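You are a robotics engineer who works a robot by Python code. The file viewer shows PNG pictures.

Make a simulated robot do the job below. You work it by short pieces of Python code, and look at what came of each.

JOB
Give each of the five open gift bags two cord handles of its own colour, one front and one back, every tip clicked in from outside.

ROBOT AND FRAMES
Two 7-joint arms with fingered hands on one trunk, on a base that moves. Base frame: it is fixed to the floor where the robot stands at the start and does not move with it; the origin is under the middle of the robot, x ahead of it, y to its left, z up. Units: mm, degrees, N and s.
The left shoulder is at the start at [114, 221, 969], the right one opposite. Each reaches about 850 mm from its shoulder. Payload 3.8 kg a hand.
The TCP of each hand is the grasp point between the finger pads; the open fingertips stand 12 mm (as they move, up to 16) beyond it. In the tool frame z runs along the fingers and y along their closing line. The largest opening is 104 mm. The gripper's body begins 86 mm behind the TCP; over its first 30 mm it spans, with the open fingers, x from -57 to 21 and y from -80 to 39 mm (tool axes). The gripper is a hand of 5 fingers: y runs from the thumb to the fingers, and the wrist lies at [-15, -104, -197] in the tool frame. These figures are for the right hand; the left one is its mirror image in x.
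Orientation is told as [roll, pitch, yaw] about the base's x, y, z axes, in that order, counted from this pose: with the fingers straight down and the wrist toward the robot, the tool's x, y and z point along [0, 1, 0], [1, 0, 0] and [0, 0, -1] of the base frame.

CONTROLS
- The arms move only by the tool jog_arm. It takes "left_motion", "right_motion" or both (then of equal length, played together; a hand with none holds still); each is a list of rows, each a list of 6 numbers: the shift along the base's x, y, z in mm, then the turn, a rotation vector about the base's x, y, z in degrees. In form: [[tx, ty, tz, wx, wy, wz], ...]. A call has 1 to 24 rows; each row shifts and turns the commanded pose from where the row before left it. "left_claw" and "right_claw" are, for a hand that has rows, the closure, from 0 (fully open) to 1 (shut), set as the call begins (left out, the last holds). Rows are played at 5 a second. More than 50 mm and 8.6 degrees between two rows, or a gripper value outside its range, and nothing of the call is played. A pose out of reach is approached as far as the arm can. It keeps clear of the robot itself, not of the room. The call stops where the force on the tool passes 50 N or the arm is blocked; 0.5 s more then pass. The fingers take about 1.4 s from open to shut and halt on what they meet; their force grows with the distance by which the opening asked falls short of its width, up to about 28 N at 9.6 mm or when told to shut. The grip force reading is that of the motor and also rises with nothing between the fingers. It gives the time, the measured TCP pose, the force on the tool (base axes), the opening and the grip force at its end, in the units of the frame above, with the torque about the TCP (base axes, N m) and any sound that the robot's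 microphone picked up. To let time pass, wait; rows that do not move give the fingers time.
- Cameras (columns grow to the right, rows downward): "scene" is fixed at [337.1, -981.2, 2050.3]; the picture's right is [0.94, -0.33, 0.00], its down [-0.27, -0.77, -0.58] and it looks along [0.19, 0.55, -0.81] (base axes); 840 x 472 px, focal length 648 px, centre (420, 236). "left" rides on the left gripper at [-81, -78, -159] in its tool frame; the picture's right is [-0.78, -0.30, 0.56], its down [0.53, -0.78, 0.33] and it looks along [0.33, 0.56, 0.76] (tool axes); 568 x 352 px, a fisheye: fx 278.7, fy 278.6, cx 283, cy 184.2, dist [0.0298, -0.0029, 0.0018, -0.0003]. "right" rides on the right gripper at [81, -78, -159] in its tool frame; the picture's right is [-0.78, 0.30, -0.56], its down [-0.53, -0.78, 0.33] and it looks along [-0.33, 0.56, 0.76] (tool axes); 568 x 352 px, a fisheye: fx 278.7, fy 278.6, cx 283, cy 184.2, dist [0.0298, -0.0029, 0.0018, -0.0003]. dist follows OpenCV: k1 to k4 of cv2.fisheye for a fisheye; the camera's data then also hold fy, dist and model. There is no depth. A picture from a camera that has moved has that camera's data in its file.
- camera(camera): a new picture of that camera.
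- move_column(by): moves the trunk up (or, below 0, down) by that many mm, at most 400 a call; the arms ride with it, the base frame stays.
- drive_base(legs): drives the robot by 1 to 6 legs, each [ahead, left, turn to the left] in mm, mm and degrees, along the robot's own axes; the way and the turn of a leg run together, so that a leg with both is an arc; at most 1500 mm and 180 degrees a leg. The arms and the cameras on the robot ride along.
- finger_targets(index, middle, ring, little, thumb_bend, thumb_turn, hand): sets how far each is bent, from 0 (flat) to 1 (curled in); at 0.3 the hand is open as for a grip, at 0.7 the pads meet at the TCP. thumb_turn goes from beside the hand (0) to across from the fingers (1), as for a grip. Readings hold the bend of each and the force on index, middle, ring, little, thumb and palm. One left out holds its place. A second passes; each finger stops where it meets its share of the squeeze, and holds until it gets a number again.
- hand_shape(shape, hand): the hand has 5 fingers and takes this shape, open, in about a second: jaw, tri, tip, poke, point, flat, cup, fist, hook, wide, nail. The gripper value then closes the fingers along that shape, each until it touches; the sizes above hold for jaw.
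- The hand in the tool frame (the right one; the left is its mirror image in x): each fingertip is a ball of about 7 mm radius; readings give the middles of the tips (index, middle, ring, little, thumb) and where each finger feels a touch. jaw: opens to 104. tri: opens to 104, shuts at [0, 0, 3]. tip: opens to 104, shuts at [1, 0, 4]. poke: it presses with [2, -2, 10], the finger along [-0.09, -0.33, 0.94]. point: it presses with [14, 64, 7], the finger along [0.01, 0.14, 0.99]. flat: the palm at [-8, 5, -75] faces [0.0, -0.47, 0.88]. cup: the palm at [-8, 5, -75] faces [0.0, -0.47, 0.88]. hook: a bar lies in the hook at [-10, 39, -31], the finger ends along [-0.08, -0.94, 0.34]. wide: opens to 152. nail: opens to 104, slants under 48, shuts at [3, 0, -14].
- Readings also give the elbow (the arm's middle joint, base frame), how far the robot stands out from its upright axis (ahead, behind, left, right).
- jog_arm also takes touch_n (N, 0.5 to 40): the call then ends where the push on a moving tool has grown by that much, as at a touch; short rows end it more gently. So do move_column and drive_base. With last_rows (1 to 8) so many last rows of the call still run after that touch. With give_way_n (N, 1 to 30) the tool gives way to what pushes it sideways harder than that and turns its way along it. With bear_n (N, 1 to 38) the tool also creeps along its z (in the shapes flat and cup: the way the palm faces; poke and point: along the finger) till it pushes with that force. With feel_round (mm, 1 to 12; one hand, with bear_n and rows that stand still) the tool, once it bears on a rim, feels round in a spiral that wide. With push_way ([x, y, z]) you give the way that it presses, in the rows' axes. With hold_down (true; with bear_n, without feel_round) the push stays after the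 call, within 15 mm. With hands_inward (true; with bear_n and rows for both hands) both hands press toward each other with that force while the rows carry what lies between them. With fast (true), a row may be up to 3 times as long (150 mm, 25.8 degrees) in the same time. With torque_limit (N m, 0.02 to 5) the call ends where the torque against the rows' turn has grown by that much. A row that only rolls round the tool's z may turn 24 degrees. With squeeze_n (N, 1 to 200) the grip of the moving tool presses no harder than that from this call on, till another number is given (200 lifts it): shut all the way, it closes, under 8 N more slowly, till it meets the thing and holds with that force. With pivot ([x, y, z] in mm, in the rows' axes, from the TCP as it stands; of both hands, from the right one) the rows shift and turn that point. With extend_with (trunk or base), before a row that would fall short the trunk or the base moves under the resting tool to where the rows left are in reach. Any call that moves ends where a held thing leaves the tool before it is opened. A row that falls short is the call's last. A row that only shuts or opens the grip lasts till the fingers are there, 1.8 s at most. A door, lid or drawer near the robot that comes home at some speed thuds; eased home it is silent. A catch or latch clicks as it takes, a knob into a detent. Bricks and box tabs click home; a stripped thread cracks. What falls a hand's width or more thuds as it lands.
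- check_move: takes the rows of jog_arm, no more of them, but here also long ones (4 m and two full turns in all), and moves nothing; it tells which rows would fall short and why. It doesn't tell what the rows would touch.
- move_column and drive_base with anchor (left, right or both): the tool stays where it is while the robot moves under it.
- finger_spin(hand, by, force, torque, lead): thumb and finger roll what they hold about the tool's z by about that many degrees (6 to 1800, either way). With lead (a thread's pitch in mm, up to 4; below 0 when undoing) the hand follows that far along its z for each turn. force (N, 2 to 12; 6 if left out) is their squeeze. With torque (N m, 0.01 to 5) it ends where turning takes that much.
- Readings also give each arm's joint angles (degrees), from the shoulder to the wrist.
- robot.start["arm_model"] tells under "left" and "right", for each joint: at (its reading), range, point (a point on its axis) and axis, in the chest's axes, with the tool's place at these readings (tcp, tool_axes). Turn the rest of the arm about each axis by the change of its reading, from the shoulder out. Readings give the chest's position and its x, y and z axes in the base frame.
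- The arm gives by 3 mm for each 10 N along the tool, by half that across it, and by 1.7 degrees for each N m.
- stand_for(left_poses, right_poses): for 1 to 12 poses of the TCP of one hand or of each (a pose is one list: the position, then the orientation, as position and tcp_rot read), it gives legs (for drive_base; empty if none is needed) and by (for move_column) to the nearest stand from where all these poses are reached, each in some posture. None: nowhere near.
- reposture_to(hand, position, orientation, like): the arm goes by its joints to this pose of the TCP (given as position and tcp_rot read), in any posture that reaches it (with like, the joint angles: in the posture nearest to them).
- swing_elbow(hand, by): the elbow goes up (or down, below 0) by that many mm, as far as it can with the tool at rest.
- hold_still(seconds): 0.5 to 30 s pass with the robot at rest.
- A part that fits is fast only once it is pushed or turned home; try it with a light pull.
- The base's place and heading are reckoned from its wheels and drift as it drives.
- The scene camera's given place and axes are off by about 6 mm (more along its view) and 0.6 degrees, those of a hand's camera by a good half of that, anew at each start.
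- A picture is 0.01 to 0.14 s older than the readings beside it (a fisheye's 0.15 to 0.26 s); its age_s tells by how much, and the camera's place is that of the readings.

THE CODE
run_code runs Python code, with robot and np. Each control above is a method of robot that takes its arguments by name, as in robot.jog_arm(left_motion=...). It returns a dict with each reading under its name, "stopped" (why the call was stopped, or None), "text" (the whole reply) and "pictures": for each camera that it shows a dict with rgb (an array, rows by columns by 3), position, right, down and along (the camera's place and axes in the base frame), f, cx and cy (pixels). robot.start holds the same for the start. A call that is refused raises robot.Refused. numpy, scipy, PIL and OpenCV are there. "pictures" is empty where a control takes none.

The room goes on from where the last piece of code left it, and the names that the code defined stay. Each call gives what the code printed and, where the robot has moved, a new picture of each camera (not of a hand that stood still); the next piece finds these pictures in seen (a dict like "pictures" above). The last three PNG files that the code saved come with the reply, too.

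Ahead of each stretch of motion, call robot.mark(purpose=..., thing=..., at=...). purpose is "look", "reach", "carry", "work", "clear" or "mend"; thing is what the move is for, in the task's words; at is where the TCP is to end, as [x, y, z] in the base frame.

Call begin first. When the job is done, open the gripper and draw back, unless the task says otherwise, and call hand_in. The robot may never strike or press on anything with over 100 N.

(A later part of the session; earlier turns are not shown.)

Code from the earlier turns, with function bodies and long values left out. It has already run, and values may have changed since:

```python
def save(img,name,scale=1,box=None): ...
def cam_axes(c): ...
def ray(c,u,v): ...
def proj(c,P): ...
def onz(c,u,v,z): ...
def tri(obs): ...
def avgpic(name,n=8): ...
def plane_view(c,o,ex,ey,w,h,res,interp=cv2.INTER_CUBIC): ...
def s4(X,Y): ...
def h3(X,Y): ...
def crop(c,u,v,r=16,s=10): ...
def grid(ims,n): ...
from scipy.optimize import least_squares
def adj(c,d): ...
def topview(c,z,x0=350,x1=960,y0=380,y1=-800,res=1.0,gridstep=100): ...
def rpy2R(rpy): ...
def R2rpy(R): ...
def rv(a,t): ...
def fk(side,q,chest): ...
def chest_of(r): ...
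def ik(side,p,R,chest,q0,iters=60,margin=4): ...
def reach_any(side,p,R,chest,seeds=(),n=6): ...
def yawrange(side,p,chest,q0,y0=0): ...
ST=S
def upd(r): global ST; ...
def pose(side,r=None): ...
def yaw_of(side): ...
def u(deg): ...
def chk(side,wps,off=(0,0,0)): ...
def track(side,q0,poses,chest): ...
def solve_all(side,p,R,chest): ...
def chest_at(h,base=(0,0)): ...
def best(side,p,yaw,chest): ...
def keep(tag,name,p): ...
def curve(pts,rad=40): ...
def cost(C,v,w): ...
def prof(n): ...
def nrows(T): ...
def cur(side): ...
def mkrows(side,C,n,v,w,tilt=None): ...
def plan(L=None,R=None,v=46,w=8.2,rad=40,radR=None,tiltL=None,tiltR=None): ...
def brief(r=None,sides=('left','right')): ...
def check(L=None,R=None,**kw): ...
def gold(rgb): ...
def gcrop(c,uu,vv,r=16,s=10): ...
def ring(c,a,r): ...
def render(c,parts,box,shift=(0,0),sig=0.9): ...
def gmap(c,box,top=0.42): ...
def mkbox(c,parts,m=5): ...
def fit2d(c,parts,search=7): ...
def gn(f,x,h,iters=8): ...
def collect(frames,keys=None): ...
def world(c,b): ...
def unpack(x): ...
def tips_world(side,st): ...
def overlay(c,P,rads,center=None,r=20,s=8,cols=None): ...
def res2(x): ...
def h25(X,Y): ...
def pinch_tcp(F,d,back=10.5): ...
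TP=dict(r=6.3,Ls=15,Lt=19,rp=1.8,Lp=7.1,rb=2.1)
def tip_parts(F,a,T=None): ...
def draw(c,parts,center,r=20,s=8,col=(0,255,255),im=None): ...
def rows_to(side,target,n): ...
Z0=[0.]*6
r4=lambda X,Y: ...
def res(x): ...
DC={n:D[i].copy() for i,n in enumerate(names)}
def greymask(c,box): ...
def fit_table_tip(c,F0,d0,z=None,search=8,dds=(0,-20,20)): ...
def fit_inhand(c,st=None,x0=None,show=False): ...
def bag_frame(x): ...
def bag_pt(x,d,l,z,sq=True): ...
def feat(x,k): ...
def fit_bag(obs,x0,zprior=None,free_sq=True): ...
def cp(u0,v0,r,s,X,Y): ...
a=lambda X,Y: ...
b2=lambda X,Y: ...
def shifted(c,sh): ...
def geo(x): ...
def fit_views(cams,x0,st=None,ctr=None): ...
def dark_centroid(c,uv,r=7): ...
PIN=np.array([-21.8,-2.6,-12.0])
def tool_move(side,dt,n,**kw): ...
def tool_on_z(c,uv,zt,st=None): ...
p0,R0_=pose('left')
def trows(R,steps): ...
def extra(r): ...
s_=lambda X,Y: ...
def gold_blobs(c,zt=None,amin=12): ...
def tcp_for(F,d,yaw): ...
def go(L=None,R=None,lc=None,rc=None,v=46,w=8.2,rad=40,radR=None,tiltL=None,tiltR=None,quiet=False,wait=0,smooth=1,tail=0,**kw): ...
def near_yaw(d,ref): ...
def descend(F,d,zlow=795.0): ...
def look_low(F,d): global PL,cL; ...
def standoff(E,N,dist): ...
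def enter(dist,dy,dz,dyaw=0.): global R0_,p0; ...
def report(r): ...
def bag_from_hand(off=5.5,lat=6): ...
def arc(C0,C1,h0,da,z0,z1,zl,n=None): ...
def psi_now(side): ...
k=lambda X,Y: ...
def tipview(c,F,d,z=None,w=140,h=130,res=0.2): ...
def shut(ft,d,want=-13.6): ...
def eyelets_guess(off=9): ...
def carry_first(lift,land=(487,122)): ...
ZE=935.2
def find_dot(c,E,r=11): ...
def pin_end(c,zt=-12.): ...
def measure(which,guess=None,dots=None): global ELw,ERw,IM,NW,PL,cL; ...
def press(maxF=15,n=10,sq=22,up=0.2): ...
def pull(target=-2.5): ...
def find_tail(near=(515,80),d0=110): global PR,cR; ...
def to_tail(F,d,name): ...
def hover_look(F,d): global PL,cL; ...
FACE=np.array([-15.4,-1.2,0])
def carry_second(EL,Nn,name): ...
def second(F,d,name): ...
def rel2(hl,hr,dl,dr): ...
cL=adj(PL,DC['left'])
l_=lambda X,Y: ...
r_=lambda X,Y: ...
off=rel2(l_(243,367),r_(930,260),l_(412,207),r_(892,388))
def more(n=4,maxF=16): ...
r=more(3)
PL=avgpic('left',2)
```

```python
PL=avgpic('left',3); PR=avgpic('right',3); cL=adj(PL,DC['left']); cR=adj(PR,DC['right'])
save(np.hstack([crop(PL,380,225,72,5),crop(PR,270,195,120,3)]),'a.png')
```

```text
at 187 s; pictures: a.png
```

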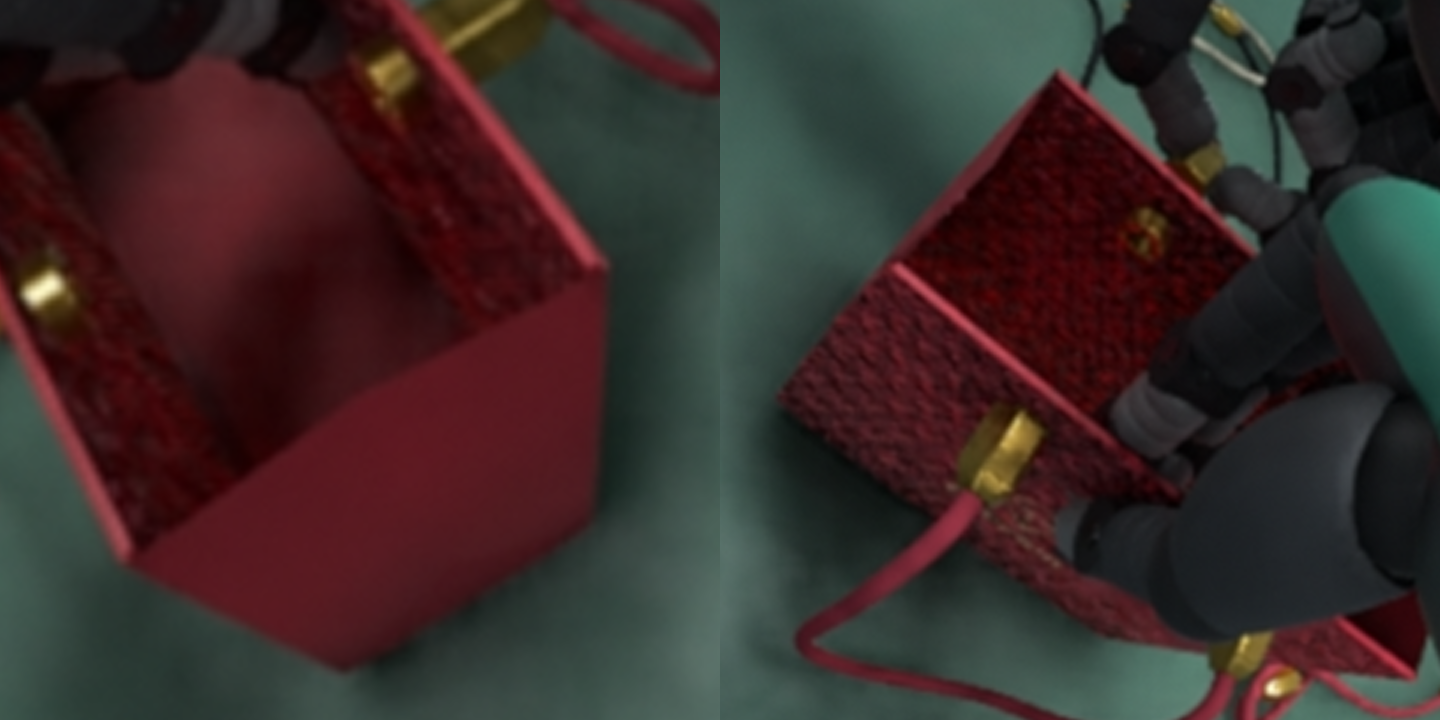

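```python
l_=lambda X,Y:cp(380,225,72,5,X,Y); r_=lambda X,Y:cp(270,195,120,3,X-720,Y)
obs=[(cL,'hl',l_(602,266)),(cL,'wl',l_(126,560)),(cL,'hlb',l_(594,521)),(cL,'wlb',l_(345,672)),(cL,'swl',l_(50,292)),(cL,'shl',l_(391,76)),
     (cR,'hl',r_(897,264)),(cR,'wl',r_(1060,72)),(cR,'hlb',r_(778,402)),(cR,'hr',r_(1412,677)),(cR,'swl',r_(1149,232))]
def fit_bag(obs,x0,zprior=None,free_sq=True,stilt=5.):
    def f(x):
        r=[(proj(c,feat(x,k))-np.array(uv))/0.7 for c,k,uv in obs]
        r.append([x[4]/stilt,x[5]/0.5,(x[6]-x0[6])/(0.5 if free_sq else 0.001)]+([] if zprior is None else [(x[2]-zprior)/1.0]))
        return np.concatenate(r)
    o_=least_squares(f,x0,loss='soft_l1'); return o_.x,{k+str(i):(o_.fun[2*i:2*i+2]*0.7).round(1).tolist() for i,(c,k,uv) in enumerate(obs)}
XB,e=fit_bag(obs,[495,-160,953,44,-5,0,0.77]); print(XB.round(2),e); print(feat(XB,'dot_l').round(1),feat(XB,'hlb').round(1),ST['left_position'])
```

```text
[ 491.45 -170.33  949.86   47.69   -7.46    0.09    0.84] {'hl0': [0.4, -0.1], 'wl1': [-0.2, 0.3], 'hlb2': [-0.0, 0.1], 'wlb3': [-0.1, -0.1], 'swl4': [2.1, 0.2], 'shl5': [-0.2, 1.4], 'hl6': [0.2, 0.3], 'wl7': [1.1, -0.3], 'hlb8': [-0.1, -0.1], 'hr9': [1.4, 0.2], 'swl10': [-0.3, 1.3]}
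[513.5 -94.1 941.6] [ 449.1 -105.1  799.3] [528.0, -85.9, 931.5]
at 187 s; pictures: none, as the robot has not moved
```

```python
robot.mark(purpose='mend',thing='hold on the red gift bag',at=[512,-155,944])
Nn=47.5; n=u(Nn); c0=cur('left'); hp=cur('right')
t=c0[:3]+42*n; hq=hp[:3]+14.5*n
r=go([[t[0],t[1],923,Nn-90]],[[hq[0],hq[1],hp[2]+2,hp[3]]],v=12,quiet=True)
r=upd(robot.jog_arm(left_motion=[Z0],left_claw=1,squeeze_n=7)); brief(r)
hp=cur('right'); q_=hp[:3]-12*u(Nn+90)
r=go(None,[[hp[0],hp[1],944,hp[3]],[q_[0],q_[1],944.5,Nn+9]],rc=0.72,wait=2,v=14,radR=6)
PL=avgpic('left',3); PR=avgpic('right',3); save(np.hstack([crop(PL,350,190,90,4),crop(PR,270,195,120,3)]),'a.png')
```

```text
t 188.9 stopped: None | sound: []
  left [555.6, -57.0, 923.0] [0.2, 0.1, -42.5] F [-0.4, -0.3, 0.6] gap 5.3 grip 8.2 ff [9.9, 0.1, 0.0, 0.0, 10.2, 0.0] q [79, 54, -70, 128, 64, -67, 31] elb [360, 323, 1070]
  right [506.2, -145.7, 918.6] [0.1, 0.0, 54.8] F [-0.6, -0.1, 2.3] gap 0.2 grip 20.1 ff [14.4, 1.8, 1.1, 0.9, 18.0, 0.0] q [125, 49, -117, 133, 76, -41, 37] elb [367, -543, 1206]
t 191.6 stopped: None | sound: []
  right [514.5, -154.8, 943.3] [0.0, -0.1, 56.4] F [-0.5, 0.1, 0.1] gap 29.0 grip 0.2 ff [0.0, 0.0, 0.0, 0.0, 0.1, 0.1] q [127, 51, -114, 131, 84, -43, 28] elb [362, -552, 1210]
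at 192 s; pictures: scene, right, left, a.png
```

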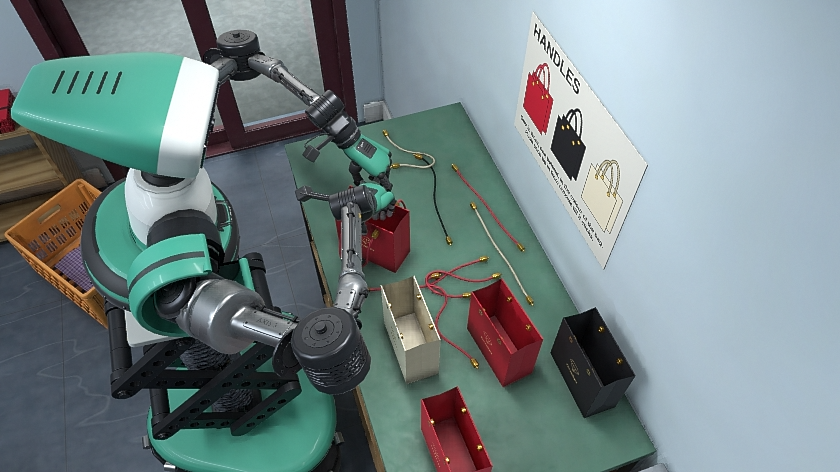

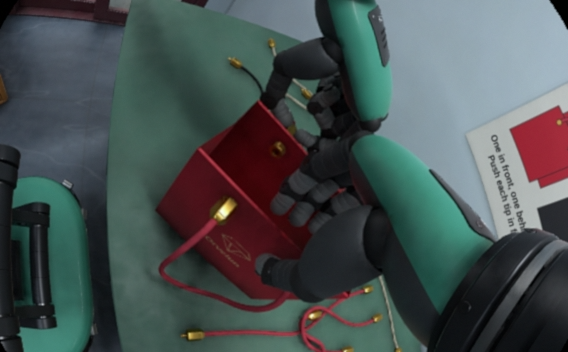

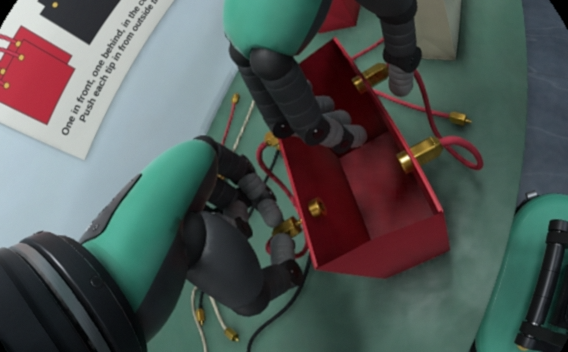

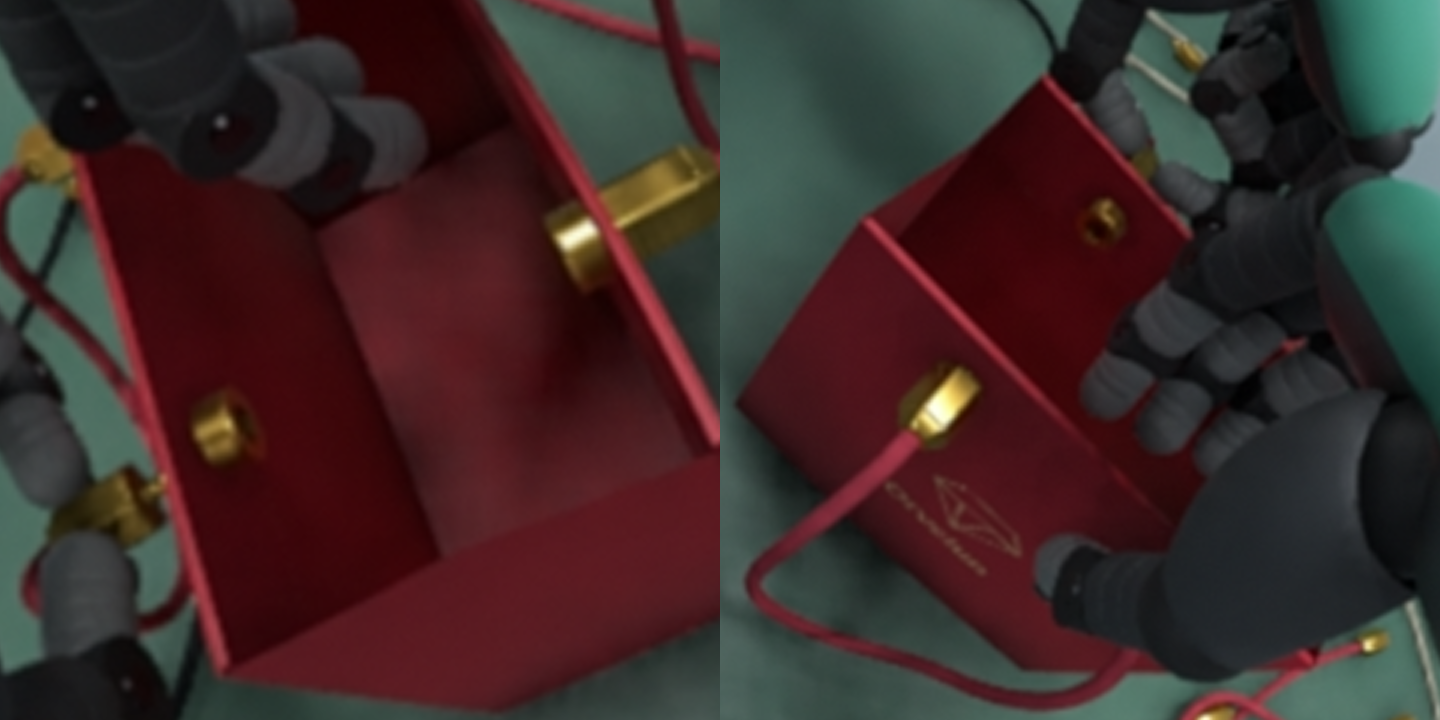

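```python
import inspect
names=[k for k,v in globals().items() if inspect.isfunction(v)]
PS=avgpic('scene',4); PL=avgpic('left',3); PR=avgpic('right',3)
cS=adj(PS,DC['scene']); cL=adj(PL,DC['left']); cR=adj(PR,DC['right'])
import cv2
save(cv2.resize(PS['rgb'],None,fx=2,fy=2,interpolation=cv2.INTER_CUBIC),'a.png')
save(cv2.resize(PL['rgb'],None,fx=2.5,fy=2.5,interpolation=cv2.INTER_CUBIC),'b.png')
save(cv2.resize(PR['rgb'],None,fx=2.5,fy=2.5,interpolation=cv2.INTER_CUBIC),'c.png')
print(ST['text'])
```

```text
clock: 191.6
left_position: [555.9, -57.2, 922.8]
left_tcp_rot: [0.2, 0.1, -42.5]
left_wrist_force: [0.3, 0.0, 0.3]
left_ft_torque: [0.02, -0.02, -0.02]
left_finger_gap: 5.7
left_grasp_force: 7.3
left_shape: nail
left_bend: [0.75, 1.0, 1.0, 1.0, 0.5, 1.0]
left_finger forces: [7.0, 0.0, 0.0, 0.0, 6.9, 0.0]
left_fingertips: [[-3.8, 9.0, -13.1], [8.8, -2.3, -59.1], [24.8, -4.3, -66.1], [36.4, -5.1, -71.4], [-4.4, -13.1, -15.3]]
left_touch: [[-2.3, 4.0, -8.7], -, -, -, [-3.6, -7.8, -10.5]]
left_joint angles: [79.2, 54.5, -70.1, 128.5, 64.4, -67.4, 31.0]
left_elbow: [360.0, 323.1, 1069.6]
right_position: [514.5, -154.8, 943.3]
right_tcp_rot: [0.0, -0.1, 56.4]
right_wrist_force: [-0.5, 0.1, 0.1]
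right_ft_torque: [0.0, 0.04, 0.0]
right_finger_gap: 29.0
right_grasp_force: 0.2
right_shape: jaw
right_bend: [0.59, 0.59, 0.59, 0.59, 0.59, 1.0]
right_finger forces: [0.0, 0.0, 0.0, 0.0, 0.1, 0.1]
right_fingertips: [[6.8, 21.1, 4.3], [-10.9, 22.2, 3.5], [-27.9, 20.7, -0.5], [-42.0, 24.2, -11.7], [0.0, -22.3, 3.6]]
right_joint angles: [126.7, 51.1, -114.3, 131.4, 84.4, -42.9, 27.8]
right_elbow: [361.7, -551.8, 1209.5]
right joints allow a turn about the tool's z of: [140.0, -200.0]
trunk travel left (down, up): [-206.0, 251.0]
robot x, y, heading: [113.8, -115.8, -0.1]
stands out: [499.0, 390.0, 509.0, 498.0]
chest position: [134.5, -120.6, 1132.9]
chest axes: [[0.9863, -0.0005, -0.1649], [0.0006, 1.0, 0.0003], [0.1649, -0.0004, 0.9863]]
at 192 s; pictures: a.png, b.png, c.png
```

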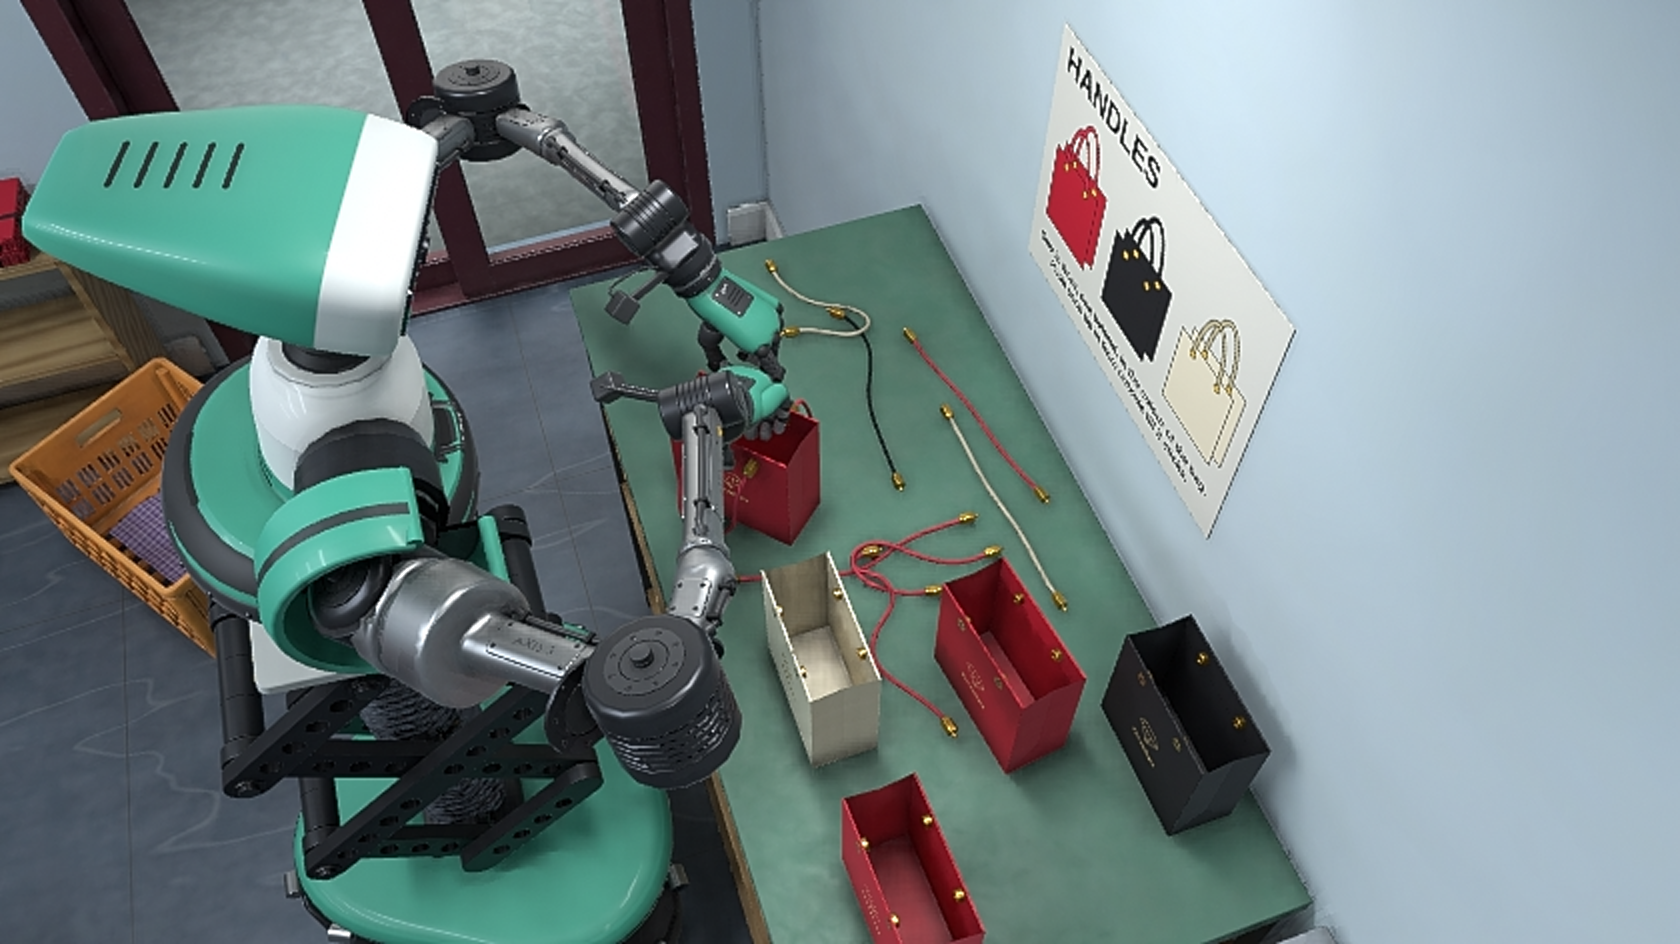

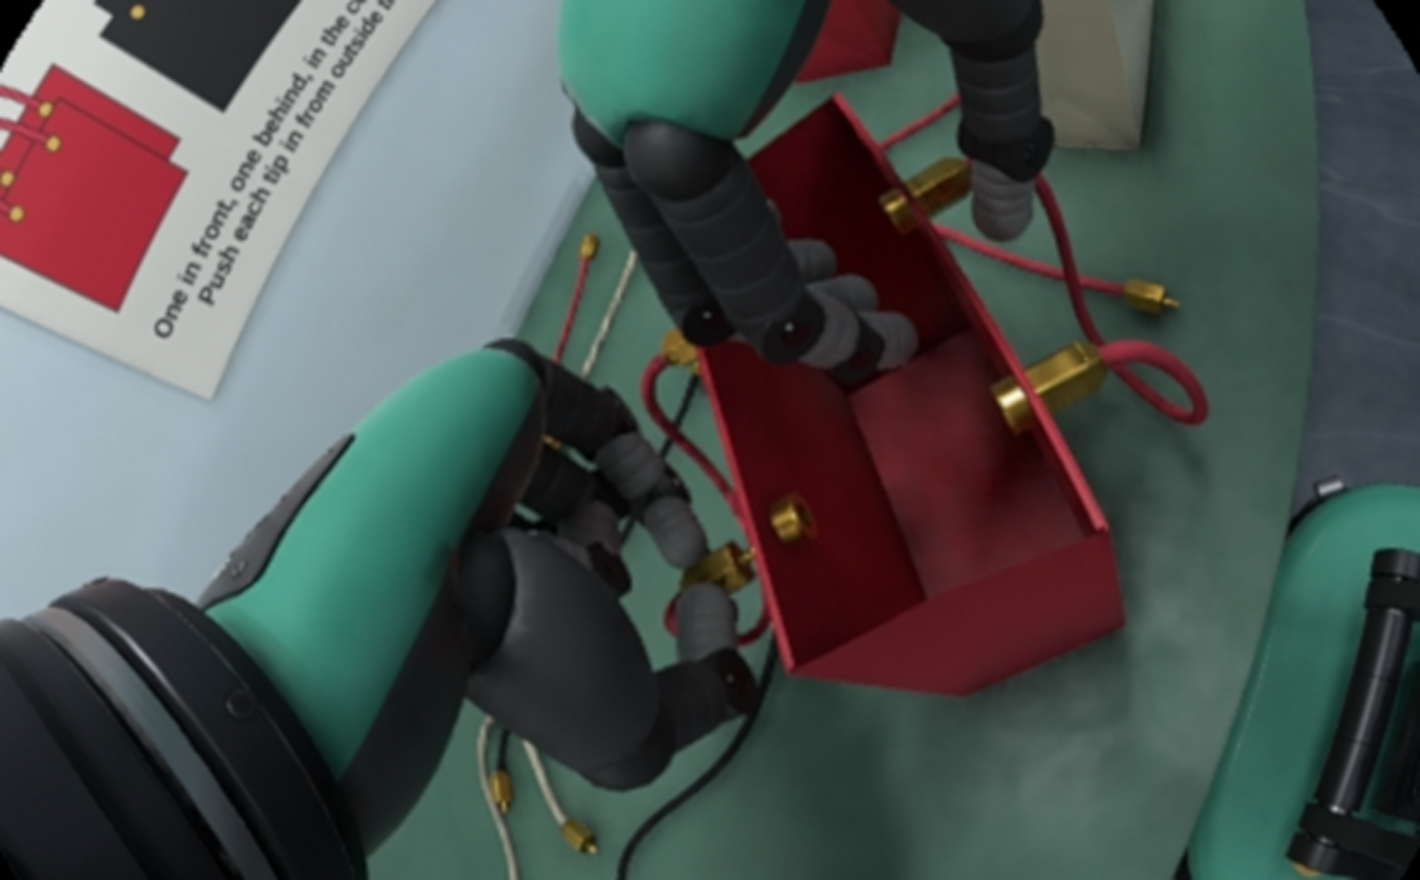

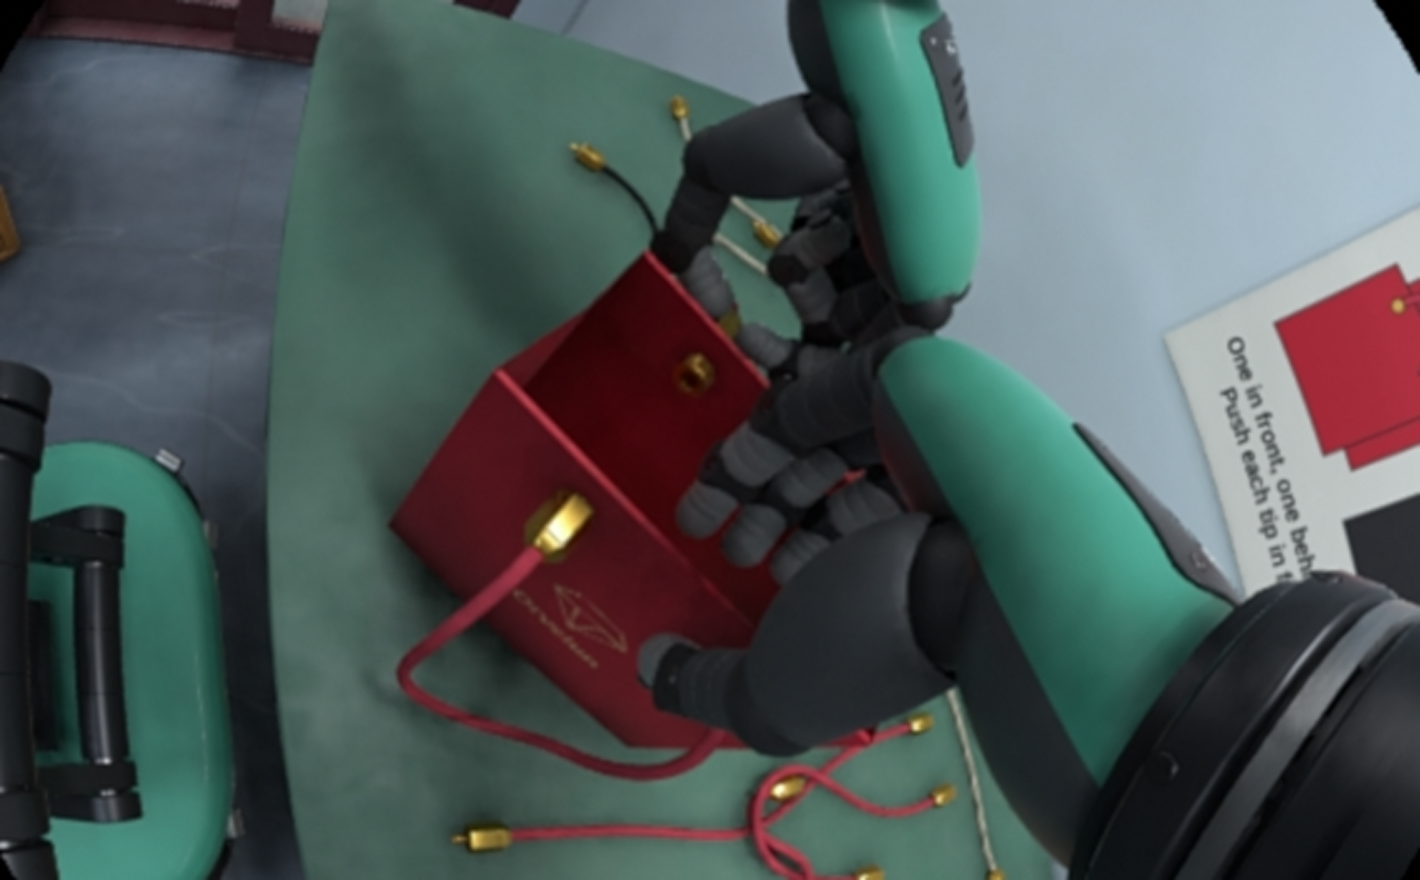

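```python
q25=lambda X,Y:((X+.5)/2.5-.5,(Y+.5)/2.5-.5)
obs=[(cL,'wl',q25(792,668)),(cL,'hl',q25(1103,528)),(cL,'hr',q25(838,96)),(cL,'hlb',q25(1122,622)),(cL,'wlb',q25(963,694)),(cL,'swl',q25(790,520)),
     (cR,'wl',q25(648,254)),(cR,'hl',q25(498,373)),(cR,'hlb',q25(391,523)),(cR,'hrb',q25(630,745)),(cR,'swl',q25(694,373))]
x,e=fit_bag(obs,[512,-150,953,47,0,0,1.],free_sq=False); print(x.round(2),e)
p,R=pose('left'); print('hole in left tool',((feat(x,'dot_l')-p)@R).round(1), feat(x,'dot_l').round(1))
p,R=pose('right'); print('held wall mid in right tool',((x[:3]-p)@R).round(1))
print(FACE,TP)
im=crop(PL,300,220,40,10); save(im,'a.png')
```

```text
[ 509.49 -150.53  948.27   41.63    0.25   -0.29    1.  ] {'wl0': [-0.2, -1.5], 'hl1': [-3.3, -0.3], 'hr2': [-1.0, 0.4], 'hlb3': [-0.7, -1.1], 'wlb4': [-0.6, -2.0], 'swl5': [3.0, -2.2], 'wl6': [-3.4, -1.6], 'hl7': [-2.1, -4.6], 'hlb8': [-0.8, -0.7], 'hrb9': [-1.8, -0.6], 'swl10': [-2.8, 0.0]}
hole in left tool [-27.5   1.2  -7.6] [538.2 -78.3 930.3]
held wall mid in right tool [ 6.5  0.8 -5. ]
[-15.4  -1.2   0. ] {'r': 6.0, 'Ls': 13, 'Lt': 17.3, 'rp': 1.55, 'Lp': 6.6, 'rb': 1.75}
at 192 s; pictures: a.png
```

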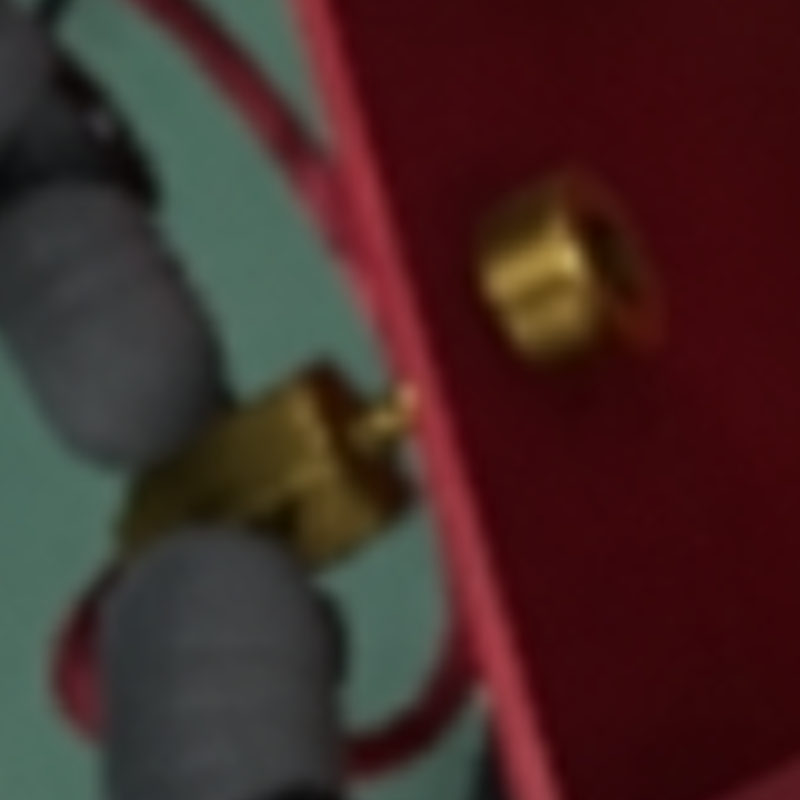

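```python
for k,a_,b_ in [('wl',(792,668),(648,254)),('hl',(1103,528),(498,373)),('hlb',(1122,622),(391,523)),('swl',(795,518),(694,373))]:
    P,e=tri([(cL,q25(*a_)),(cR,q25(*b_))]); print(k,P.round(1),e)
for k,c,a_ in [('wl',cL,(792,668)),('hl',cL,(1103,528)),('hr',cL,(838,96)),('wl',cR,(648,254)),('hl',cR,(498,373))]:
    print(k,onz(c,*q25(*a_),953).round(1))
for k,c,a_ in [('hlb',cL,(1122,622)),('wlb',cL,(963,694)),('hlb',cR,(391,523)),('hrb',cR,(630,745))]:
    print(k,onz(c,*q25(*a_),801).round(1))
save(np.hstack([crop(PL,440,225,40,8),crop(PR,200,160,40,8)]),'a.png')
save(crop(PS,380,235,50,10),'b.png')
```

```text
wl [513.7 -48.  945.6] [[-2.5, -1.9], [-2.1, -0.3]]
hl [460.4 -95.6 945.3] [[-2.9, -2.1], [-2.6, -0.7]]
hlb [459.9 -95.3 793.4] [[-0.9, -0.7], [-1.0, -0.3]]
swl [536.1 -81.3 929.7] [[-1.5, -1.0], [-1.4, -0.1]]
wl [508.1 -48.6 953. ]
hl [457.8 -93.3 953. ]
hr [ 555.1 -202.   953. ]
wl [510.4 -54.  953. ]
hl [ 459.3 -100.   953. ]
hlb [458.4 -94.1 801. ]
wlb [509.  -47.9 801. ]
hlb [459.5 -97.6 801. ]
hrb [ 559.3 -208.2  801. ]
at 192 s; pictures: a.png, b.png
```

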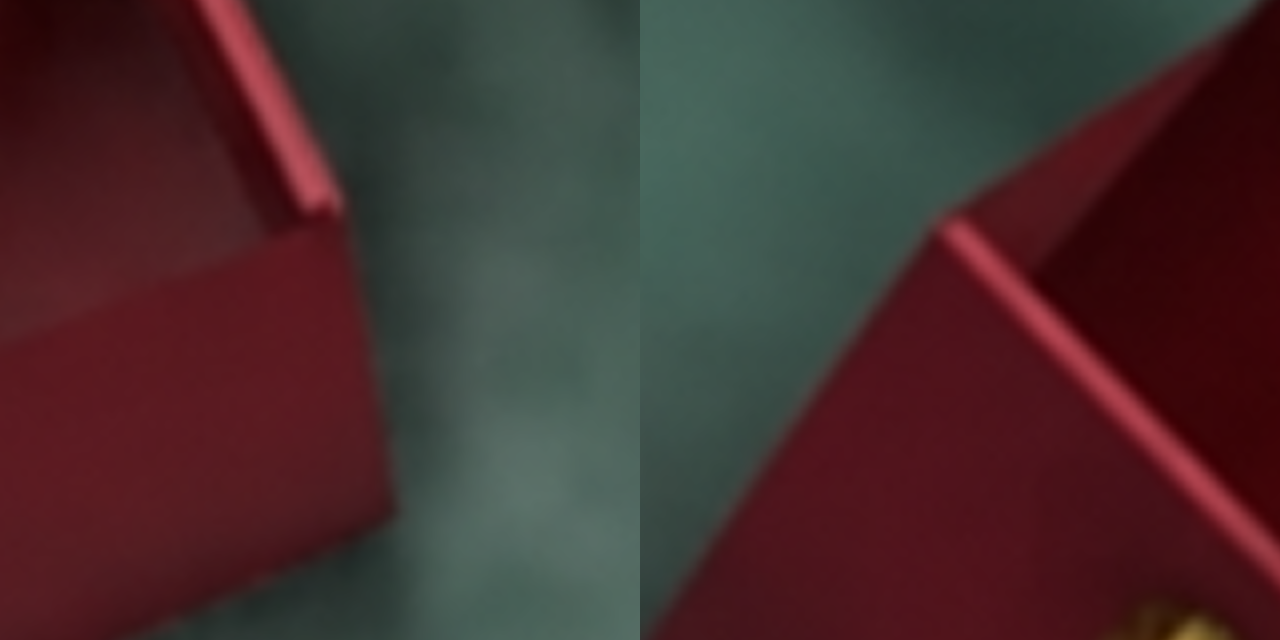

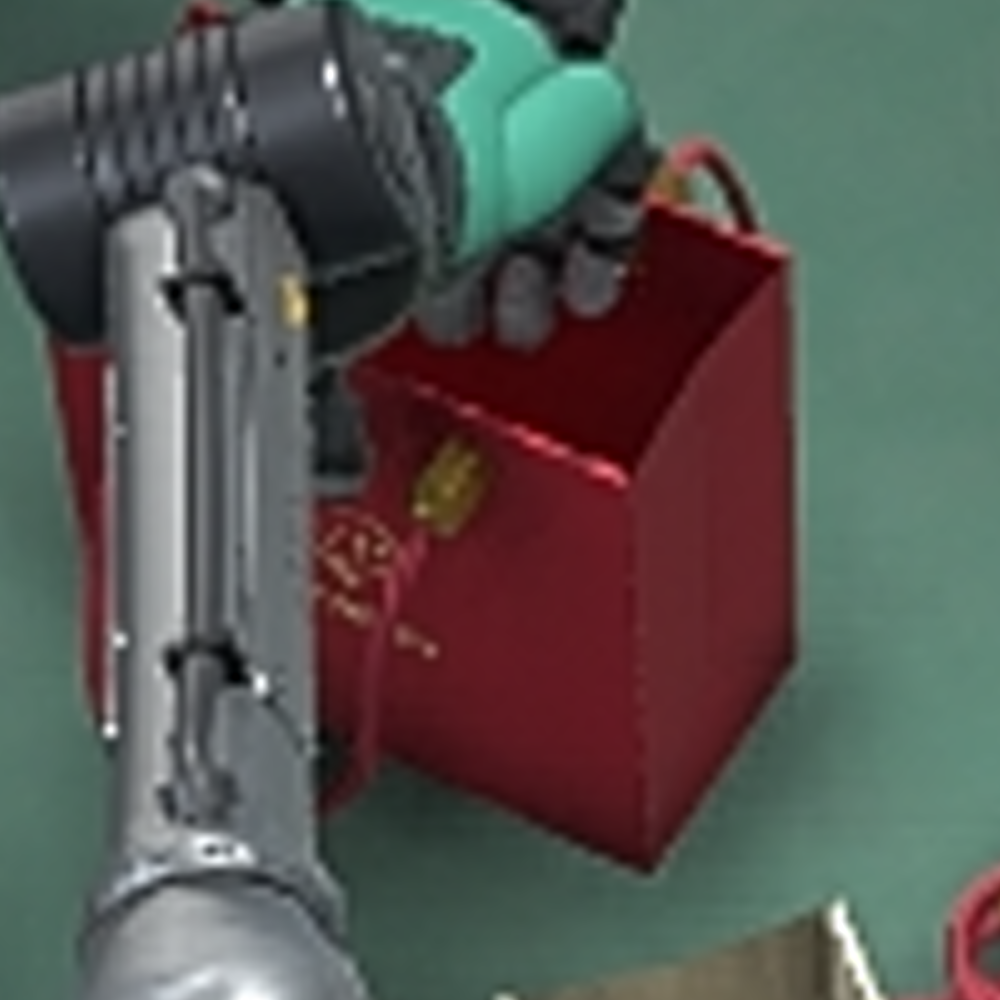

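```python
robot.mark(purpose='work',thing='red gift bag',at=[514.5,-154.8,942.])
r=upd(robot.jog_arm(right_motion=[Z0]*2,right_claw=1,squeeze_n=26)); brief(r)
r=upd(robot.jog_arm(right_motion=[Z0]*3,bear_n=8,hold_down=True)); brief(r)
PL=avgpic('left',3); PR=avgpic('right',3); cL=adj(PL,DC['left']); cR=adj(PR,DC['right'])
save(np.hstack([crop(PL,300,220,40,8),crop(PR,290,140,40,8)]),'a.png')
```

```text
t 193.3 stopped: None | sound: []
  left [555.7, -57.0, 922.9] [0.2, 0.1, -42.5] F [0.5, -0.1, -0.1] gap 5.7 grip 7.0 ff [7.3, 0.1, 0.0, 0.0, 6.8, 0.1] q [79, 54, -70, 128, 64, -67, 31] elb [360, 323, 1070]
  right [514.4, -154.6, 943.6] [-0.1, -0.1, 56.5] F [0.3, -0.4, 0.6] gap 0.0 grip 25.6 ff [18.7, 3.7, 7.0, 0.0, 26.4, 0.1] q [127, 51, -114, 132, 84, -43, 28] elb [362, -552, 1210]
t 194.5 stopped: None | sound: []
  left [555.5, -56.5, 922.9] [0.2, 0.1, -42.5] F [0.1, 0.7, 0.2] gap 5.7 grip 6.9 ff [7.4, 0.0, 0.0, 0.1, 6.5, 0.0] q [79, 54, -70, 128, 64, -67, 31] elb [358, 324, 1070]
  right [513.5, -151.6, 942.8] [-0.5, -0.5, 56.9] F [0.4, 0.2, 6.0] gap 0.0 grip 26.3 ff [14.1, 4.1, 13.2, 0.1, 23.7, 0.0] q [127, 51, -114, 132, 83, -43, 28] elb [361, -553, 1208]
at 195 s; pictures: scene, right, a.png
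```

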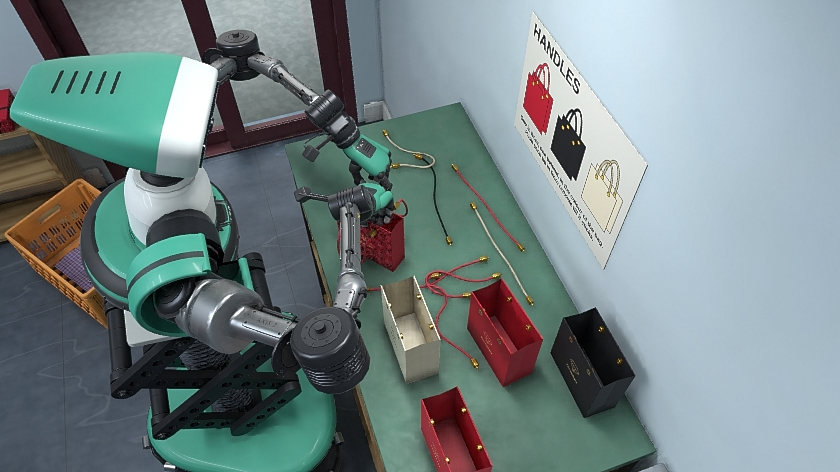

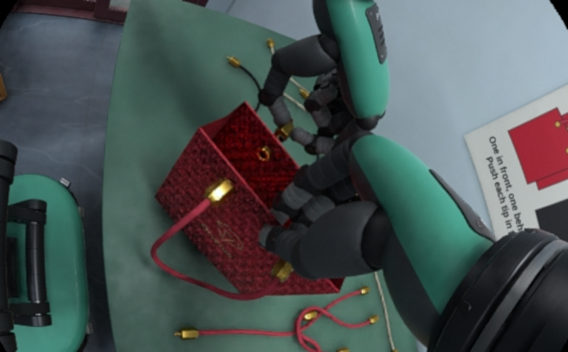

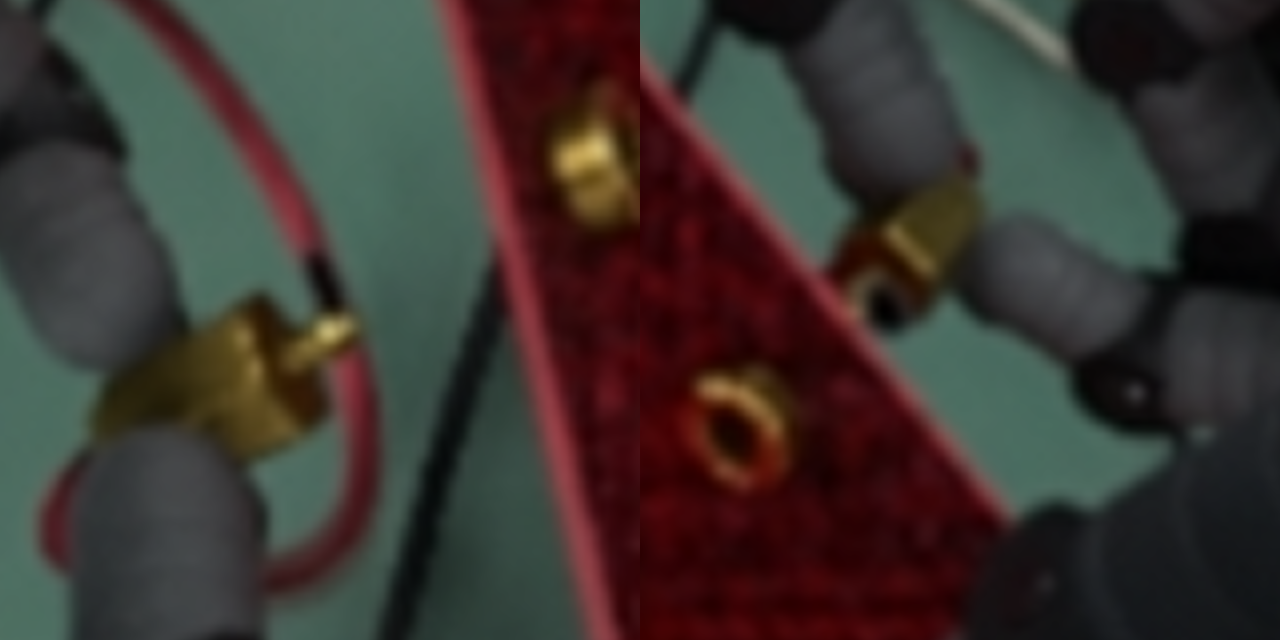

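```python
save(np.hstack([crop(PL,300,217,14,22),crop(PR,280,138,14,22)]),'a.png')
print(pin_end(cL))
pl,Rl=pose('left')
for k,P in [('pin',pl+Rl@PIN),('hole guess',np.array([534,-76,935.2]))]: print(k,proj(cL,P).round(1),proj(cR,P).round(1))
```

```text
(array([-21.62747092,  -4.11895636, -12.        ]), array([304.21337945, 219.87445175]))
pin [303.6 217.7] [279.7 136.4]
hole guess [312.4 212.1] [276.3 140.8]
at 195 s; pictures: a.png
```

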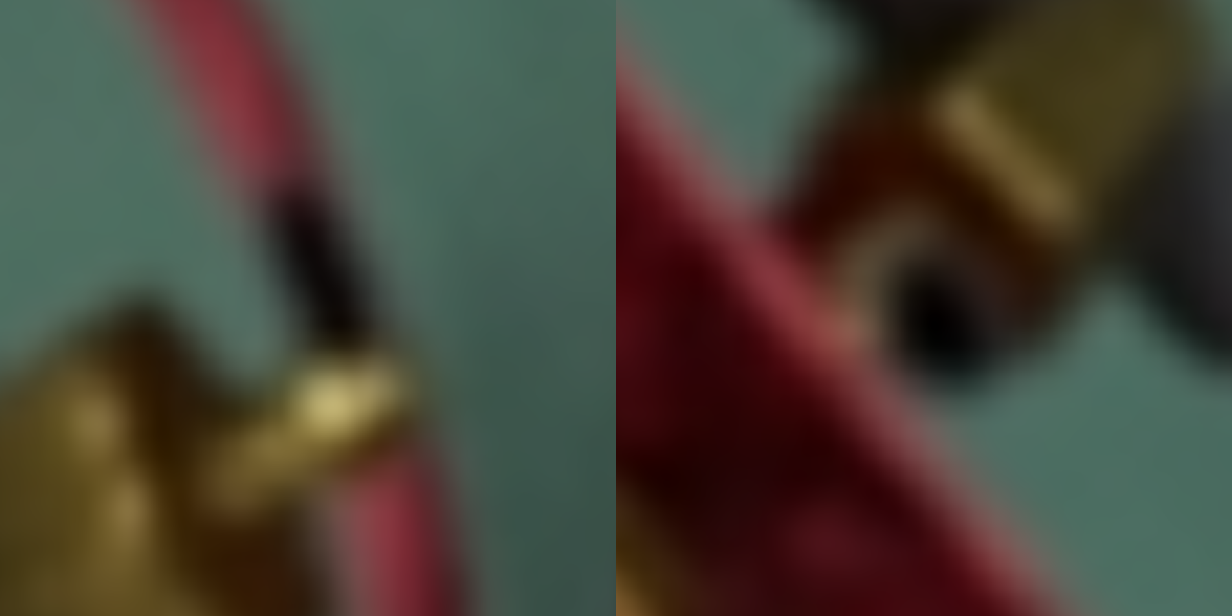

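```python
o=rel2((301.7,221.0),(277.1,137.2),(300.5,215.5),(280.5,138.3))
print(tool_on_z(cL,(300.5,215.5),-12),tool_on_z(cL,(301.7,221.0),-12))
print(onz(cL,300.5,215.5,ZE),onz(cR,280.5,138.3,ZE),onz(cL,301.7,221.,ZE),onz(cR,277.1,137.2,ZE))
save(cv2.resize(PL['rgb'],None,fx=2.5,fy=2.5,interpolation=cv2.INTER_CUBIC),'b.png')
```

```text
two-view offset [-0.1  2.1 -3.8] [[1.4, 0.9], [1.2, 0.1]] [[1.2, 0.7], [1.0, 0.0]]
[-20.37088284  -0.04365025 -12.        ] [-19.74614208  -3.86591648 -12.        ]
[541.44247096 -71.5144445  935.2       ] [538.91538811 -72.92291902 935.2       ] [539.058282   -68.47947314 935.2       ] [535.49674307 -72.37685407 935.2       ]
at 195 s; pictures: b.png
```

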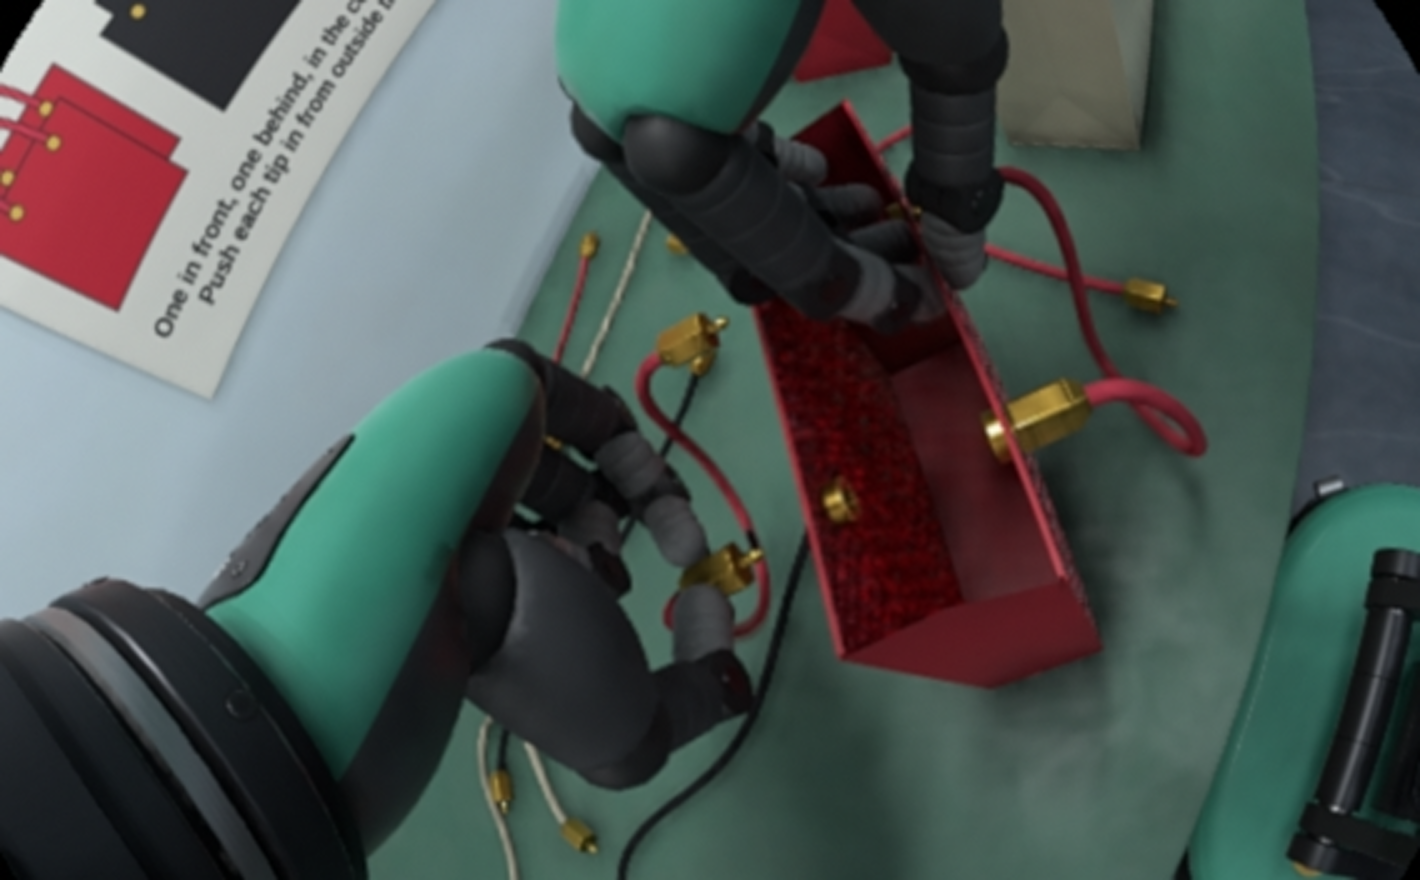

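```python
robot.mark(purpose='work',thing='red cord handle tip',at=[552.,-63.,926.])
p0,R0_=pose('left')
r=upd(robot.jog_arm(left_motion=trows(R0_,[[2,0.6,-1],[0,1.4,-2.3]]))); report(r)
PL=avgpic('left',3); PR=avgpic('right',3); cL=adj(PL,DC['left']); cR=adj(PR,DC['right'])
save(np.hstack([crop(PL,300,217,14,22),crop(PR,280,138,14,22)]),'a.png')
```

```text
moved [ 2.2  1.6 -2.8] F [-0.1 -0.4  0.5] gap 5.7 ff 6.3 6.3 tips [-4.0, 9.5, -12.8] [-2.2, -12.1, -13.6] H [515.3, -152.0, 942.2] [1.0, 0.1, 7.9] heard None |
at 196 s; pictures: scene, left, a.png
```

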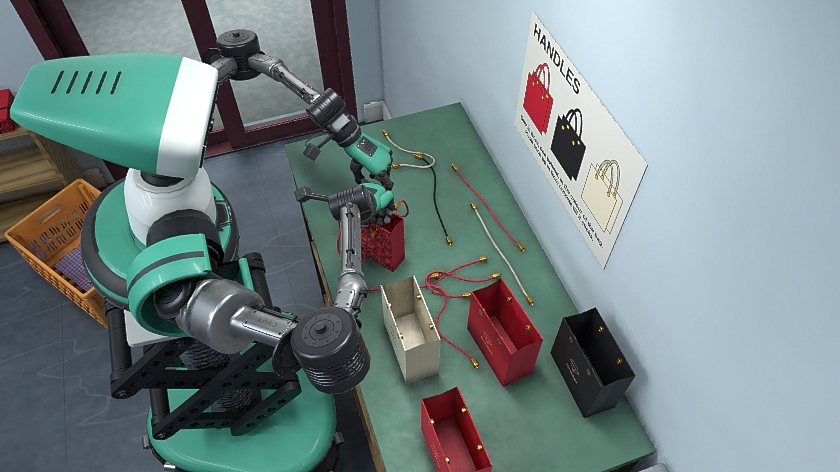

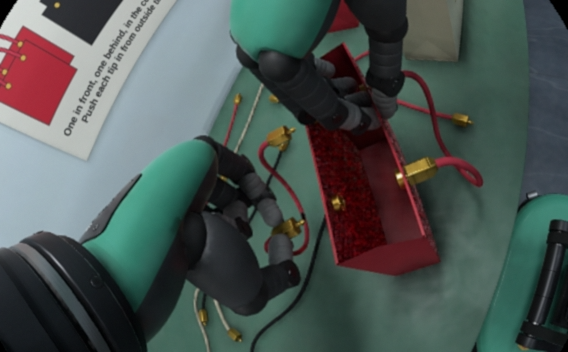

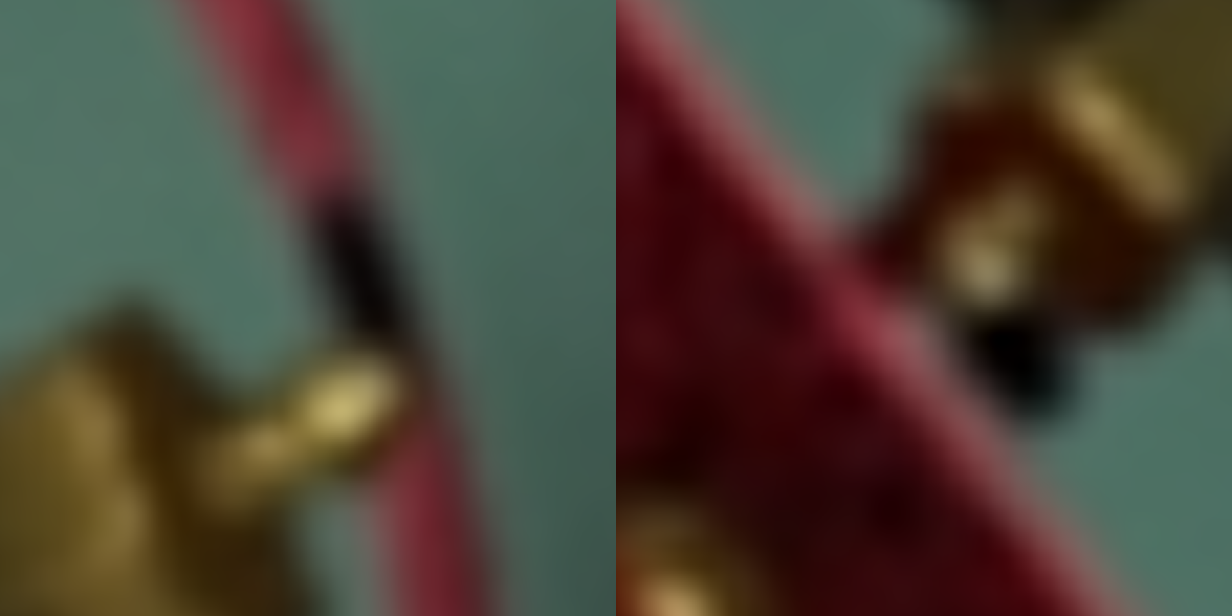

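```python
o=rel2((301.7,221.2),(282.8,136.0),(302.6,215.5),(284.1,140.4))
print(robot.hold_still.__doc__ if hasattr(robot.hold_still,'__doc__') else '')
```

```text
two-view offset [0.1 3.5 0.7] [[0.0, -0.0], [0.0, -0.0]] [[0.2, 0.1], [0.2, 0.0]]
None
at 196 s; pictures: none, as the robot has not moved
```

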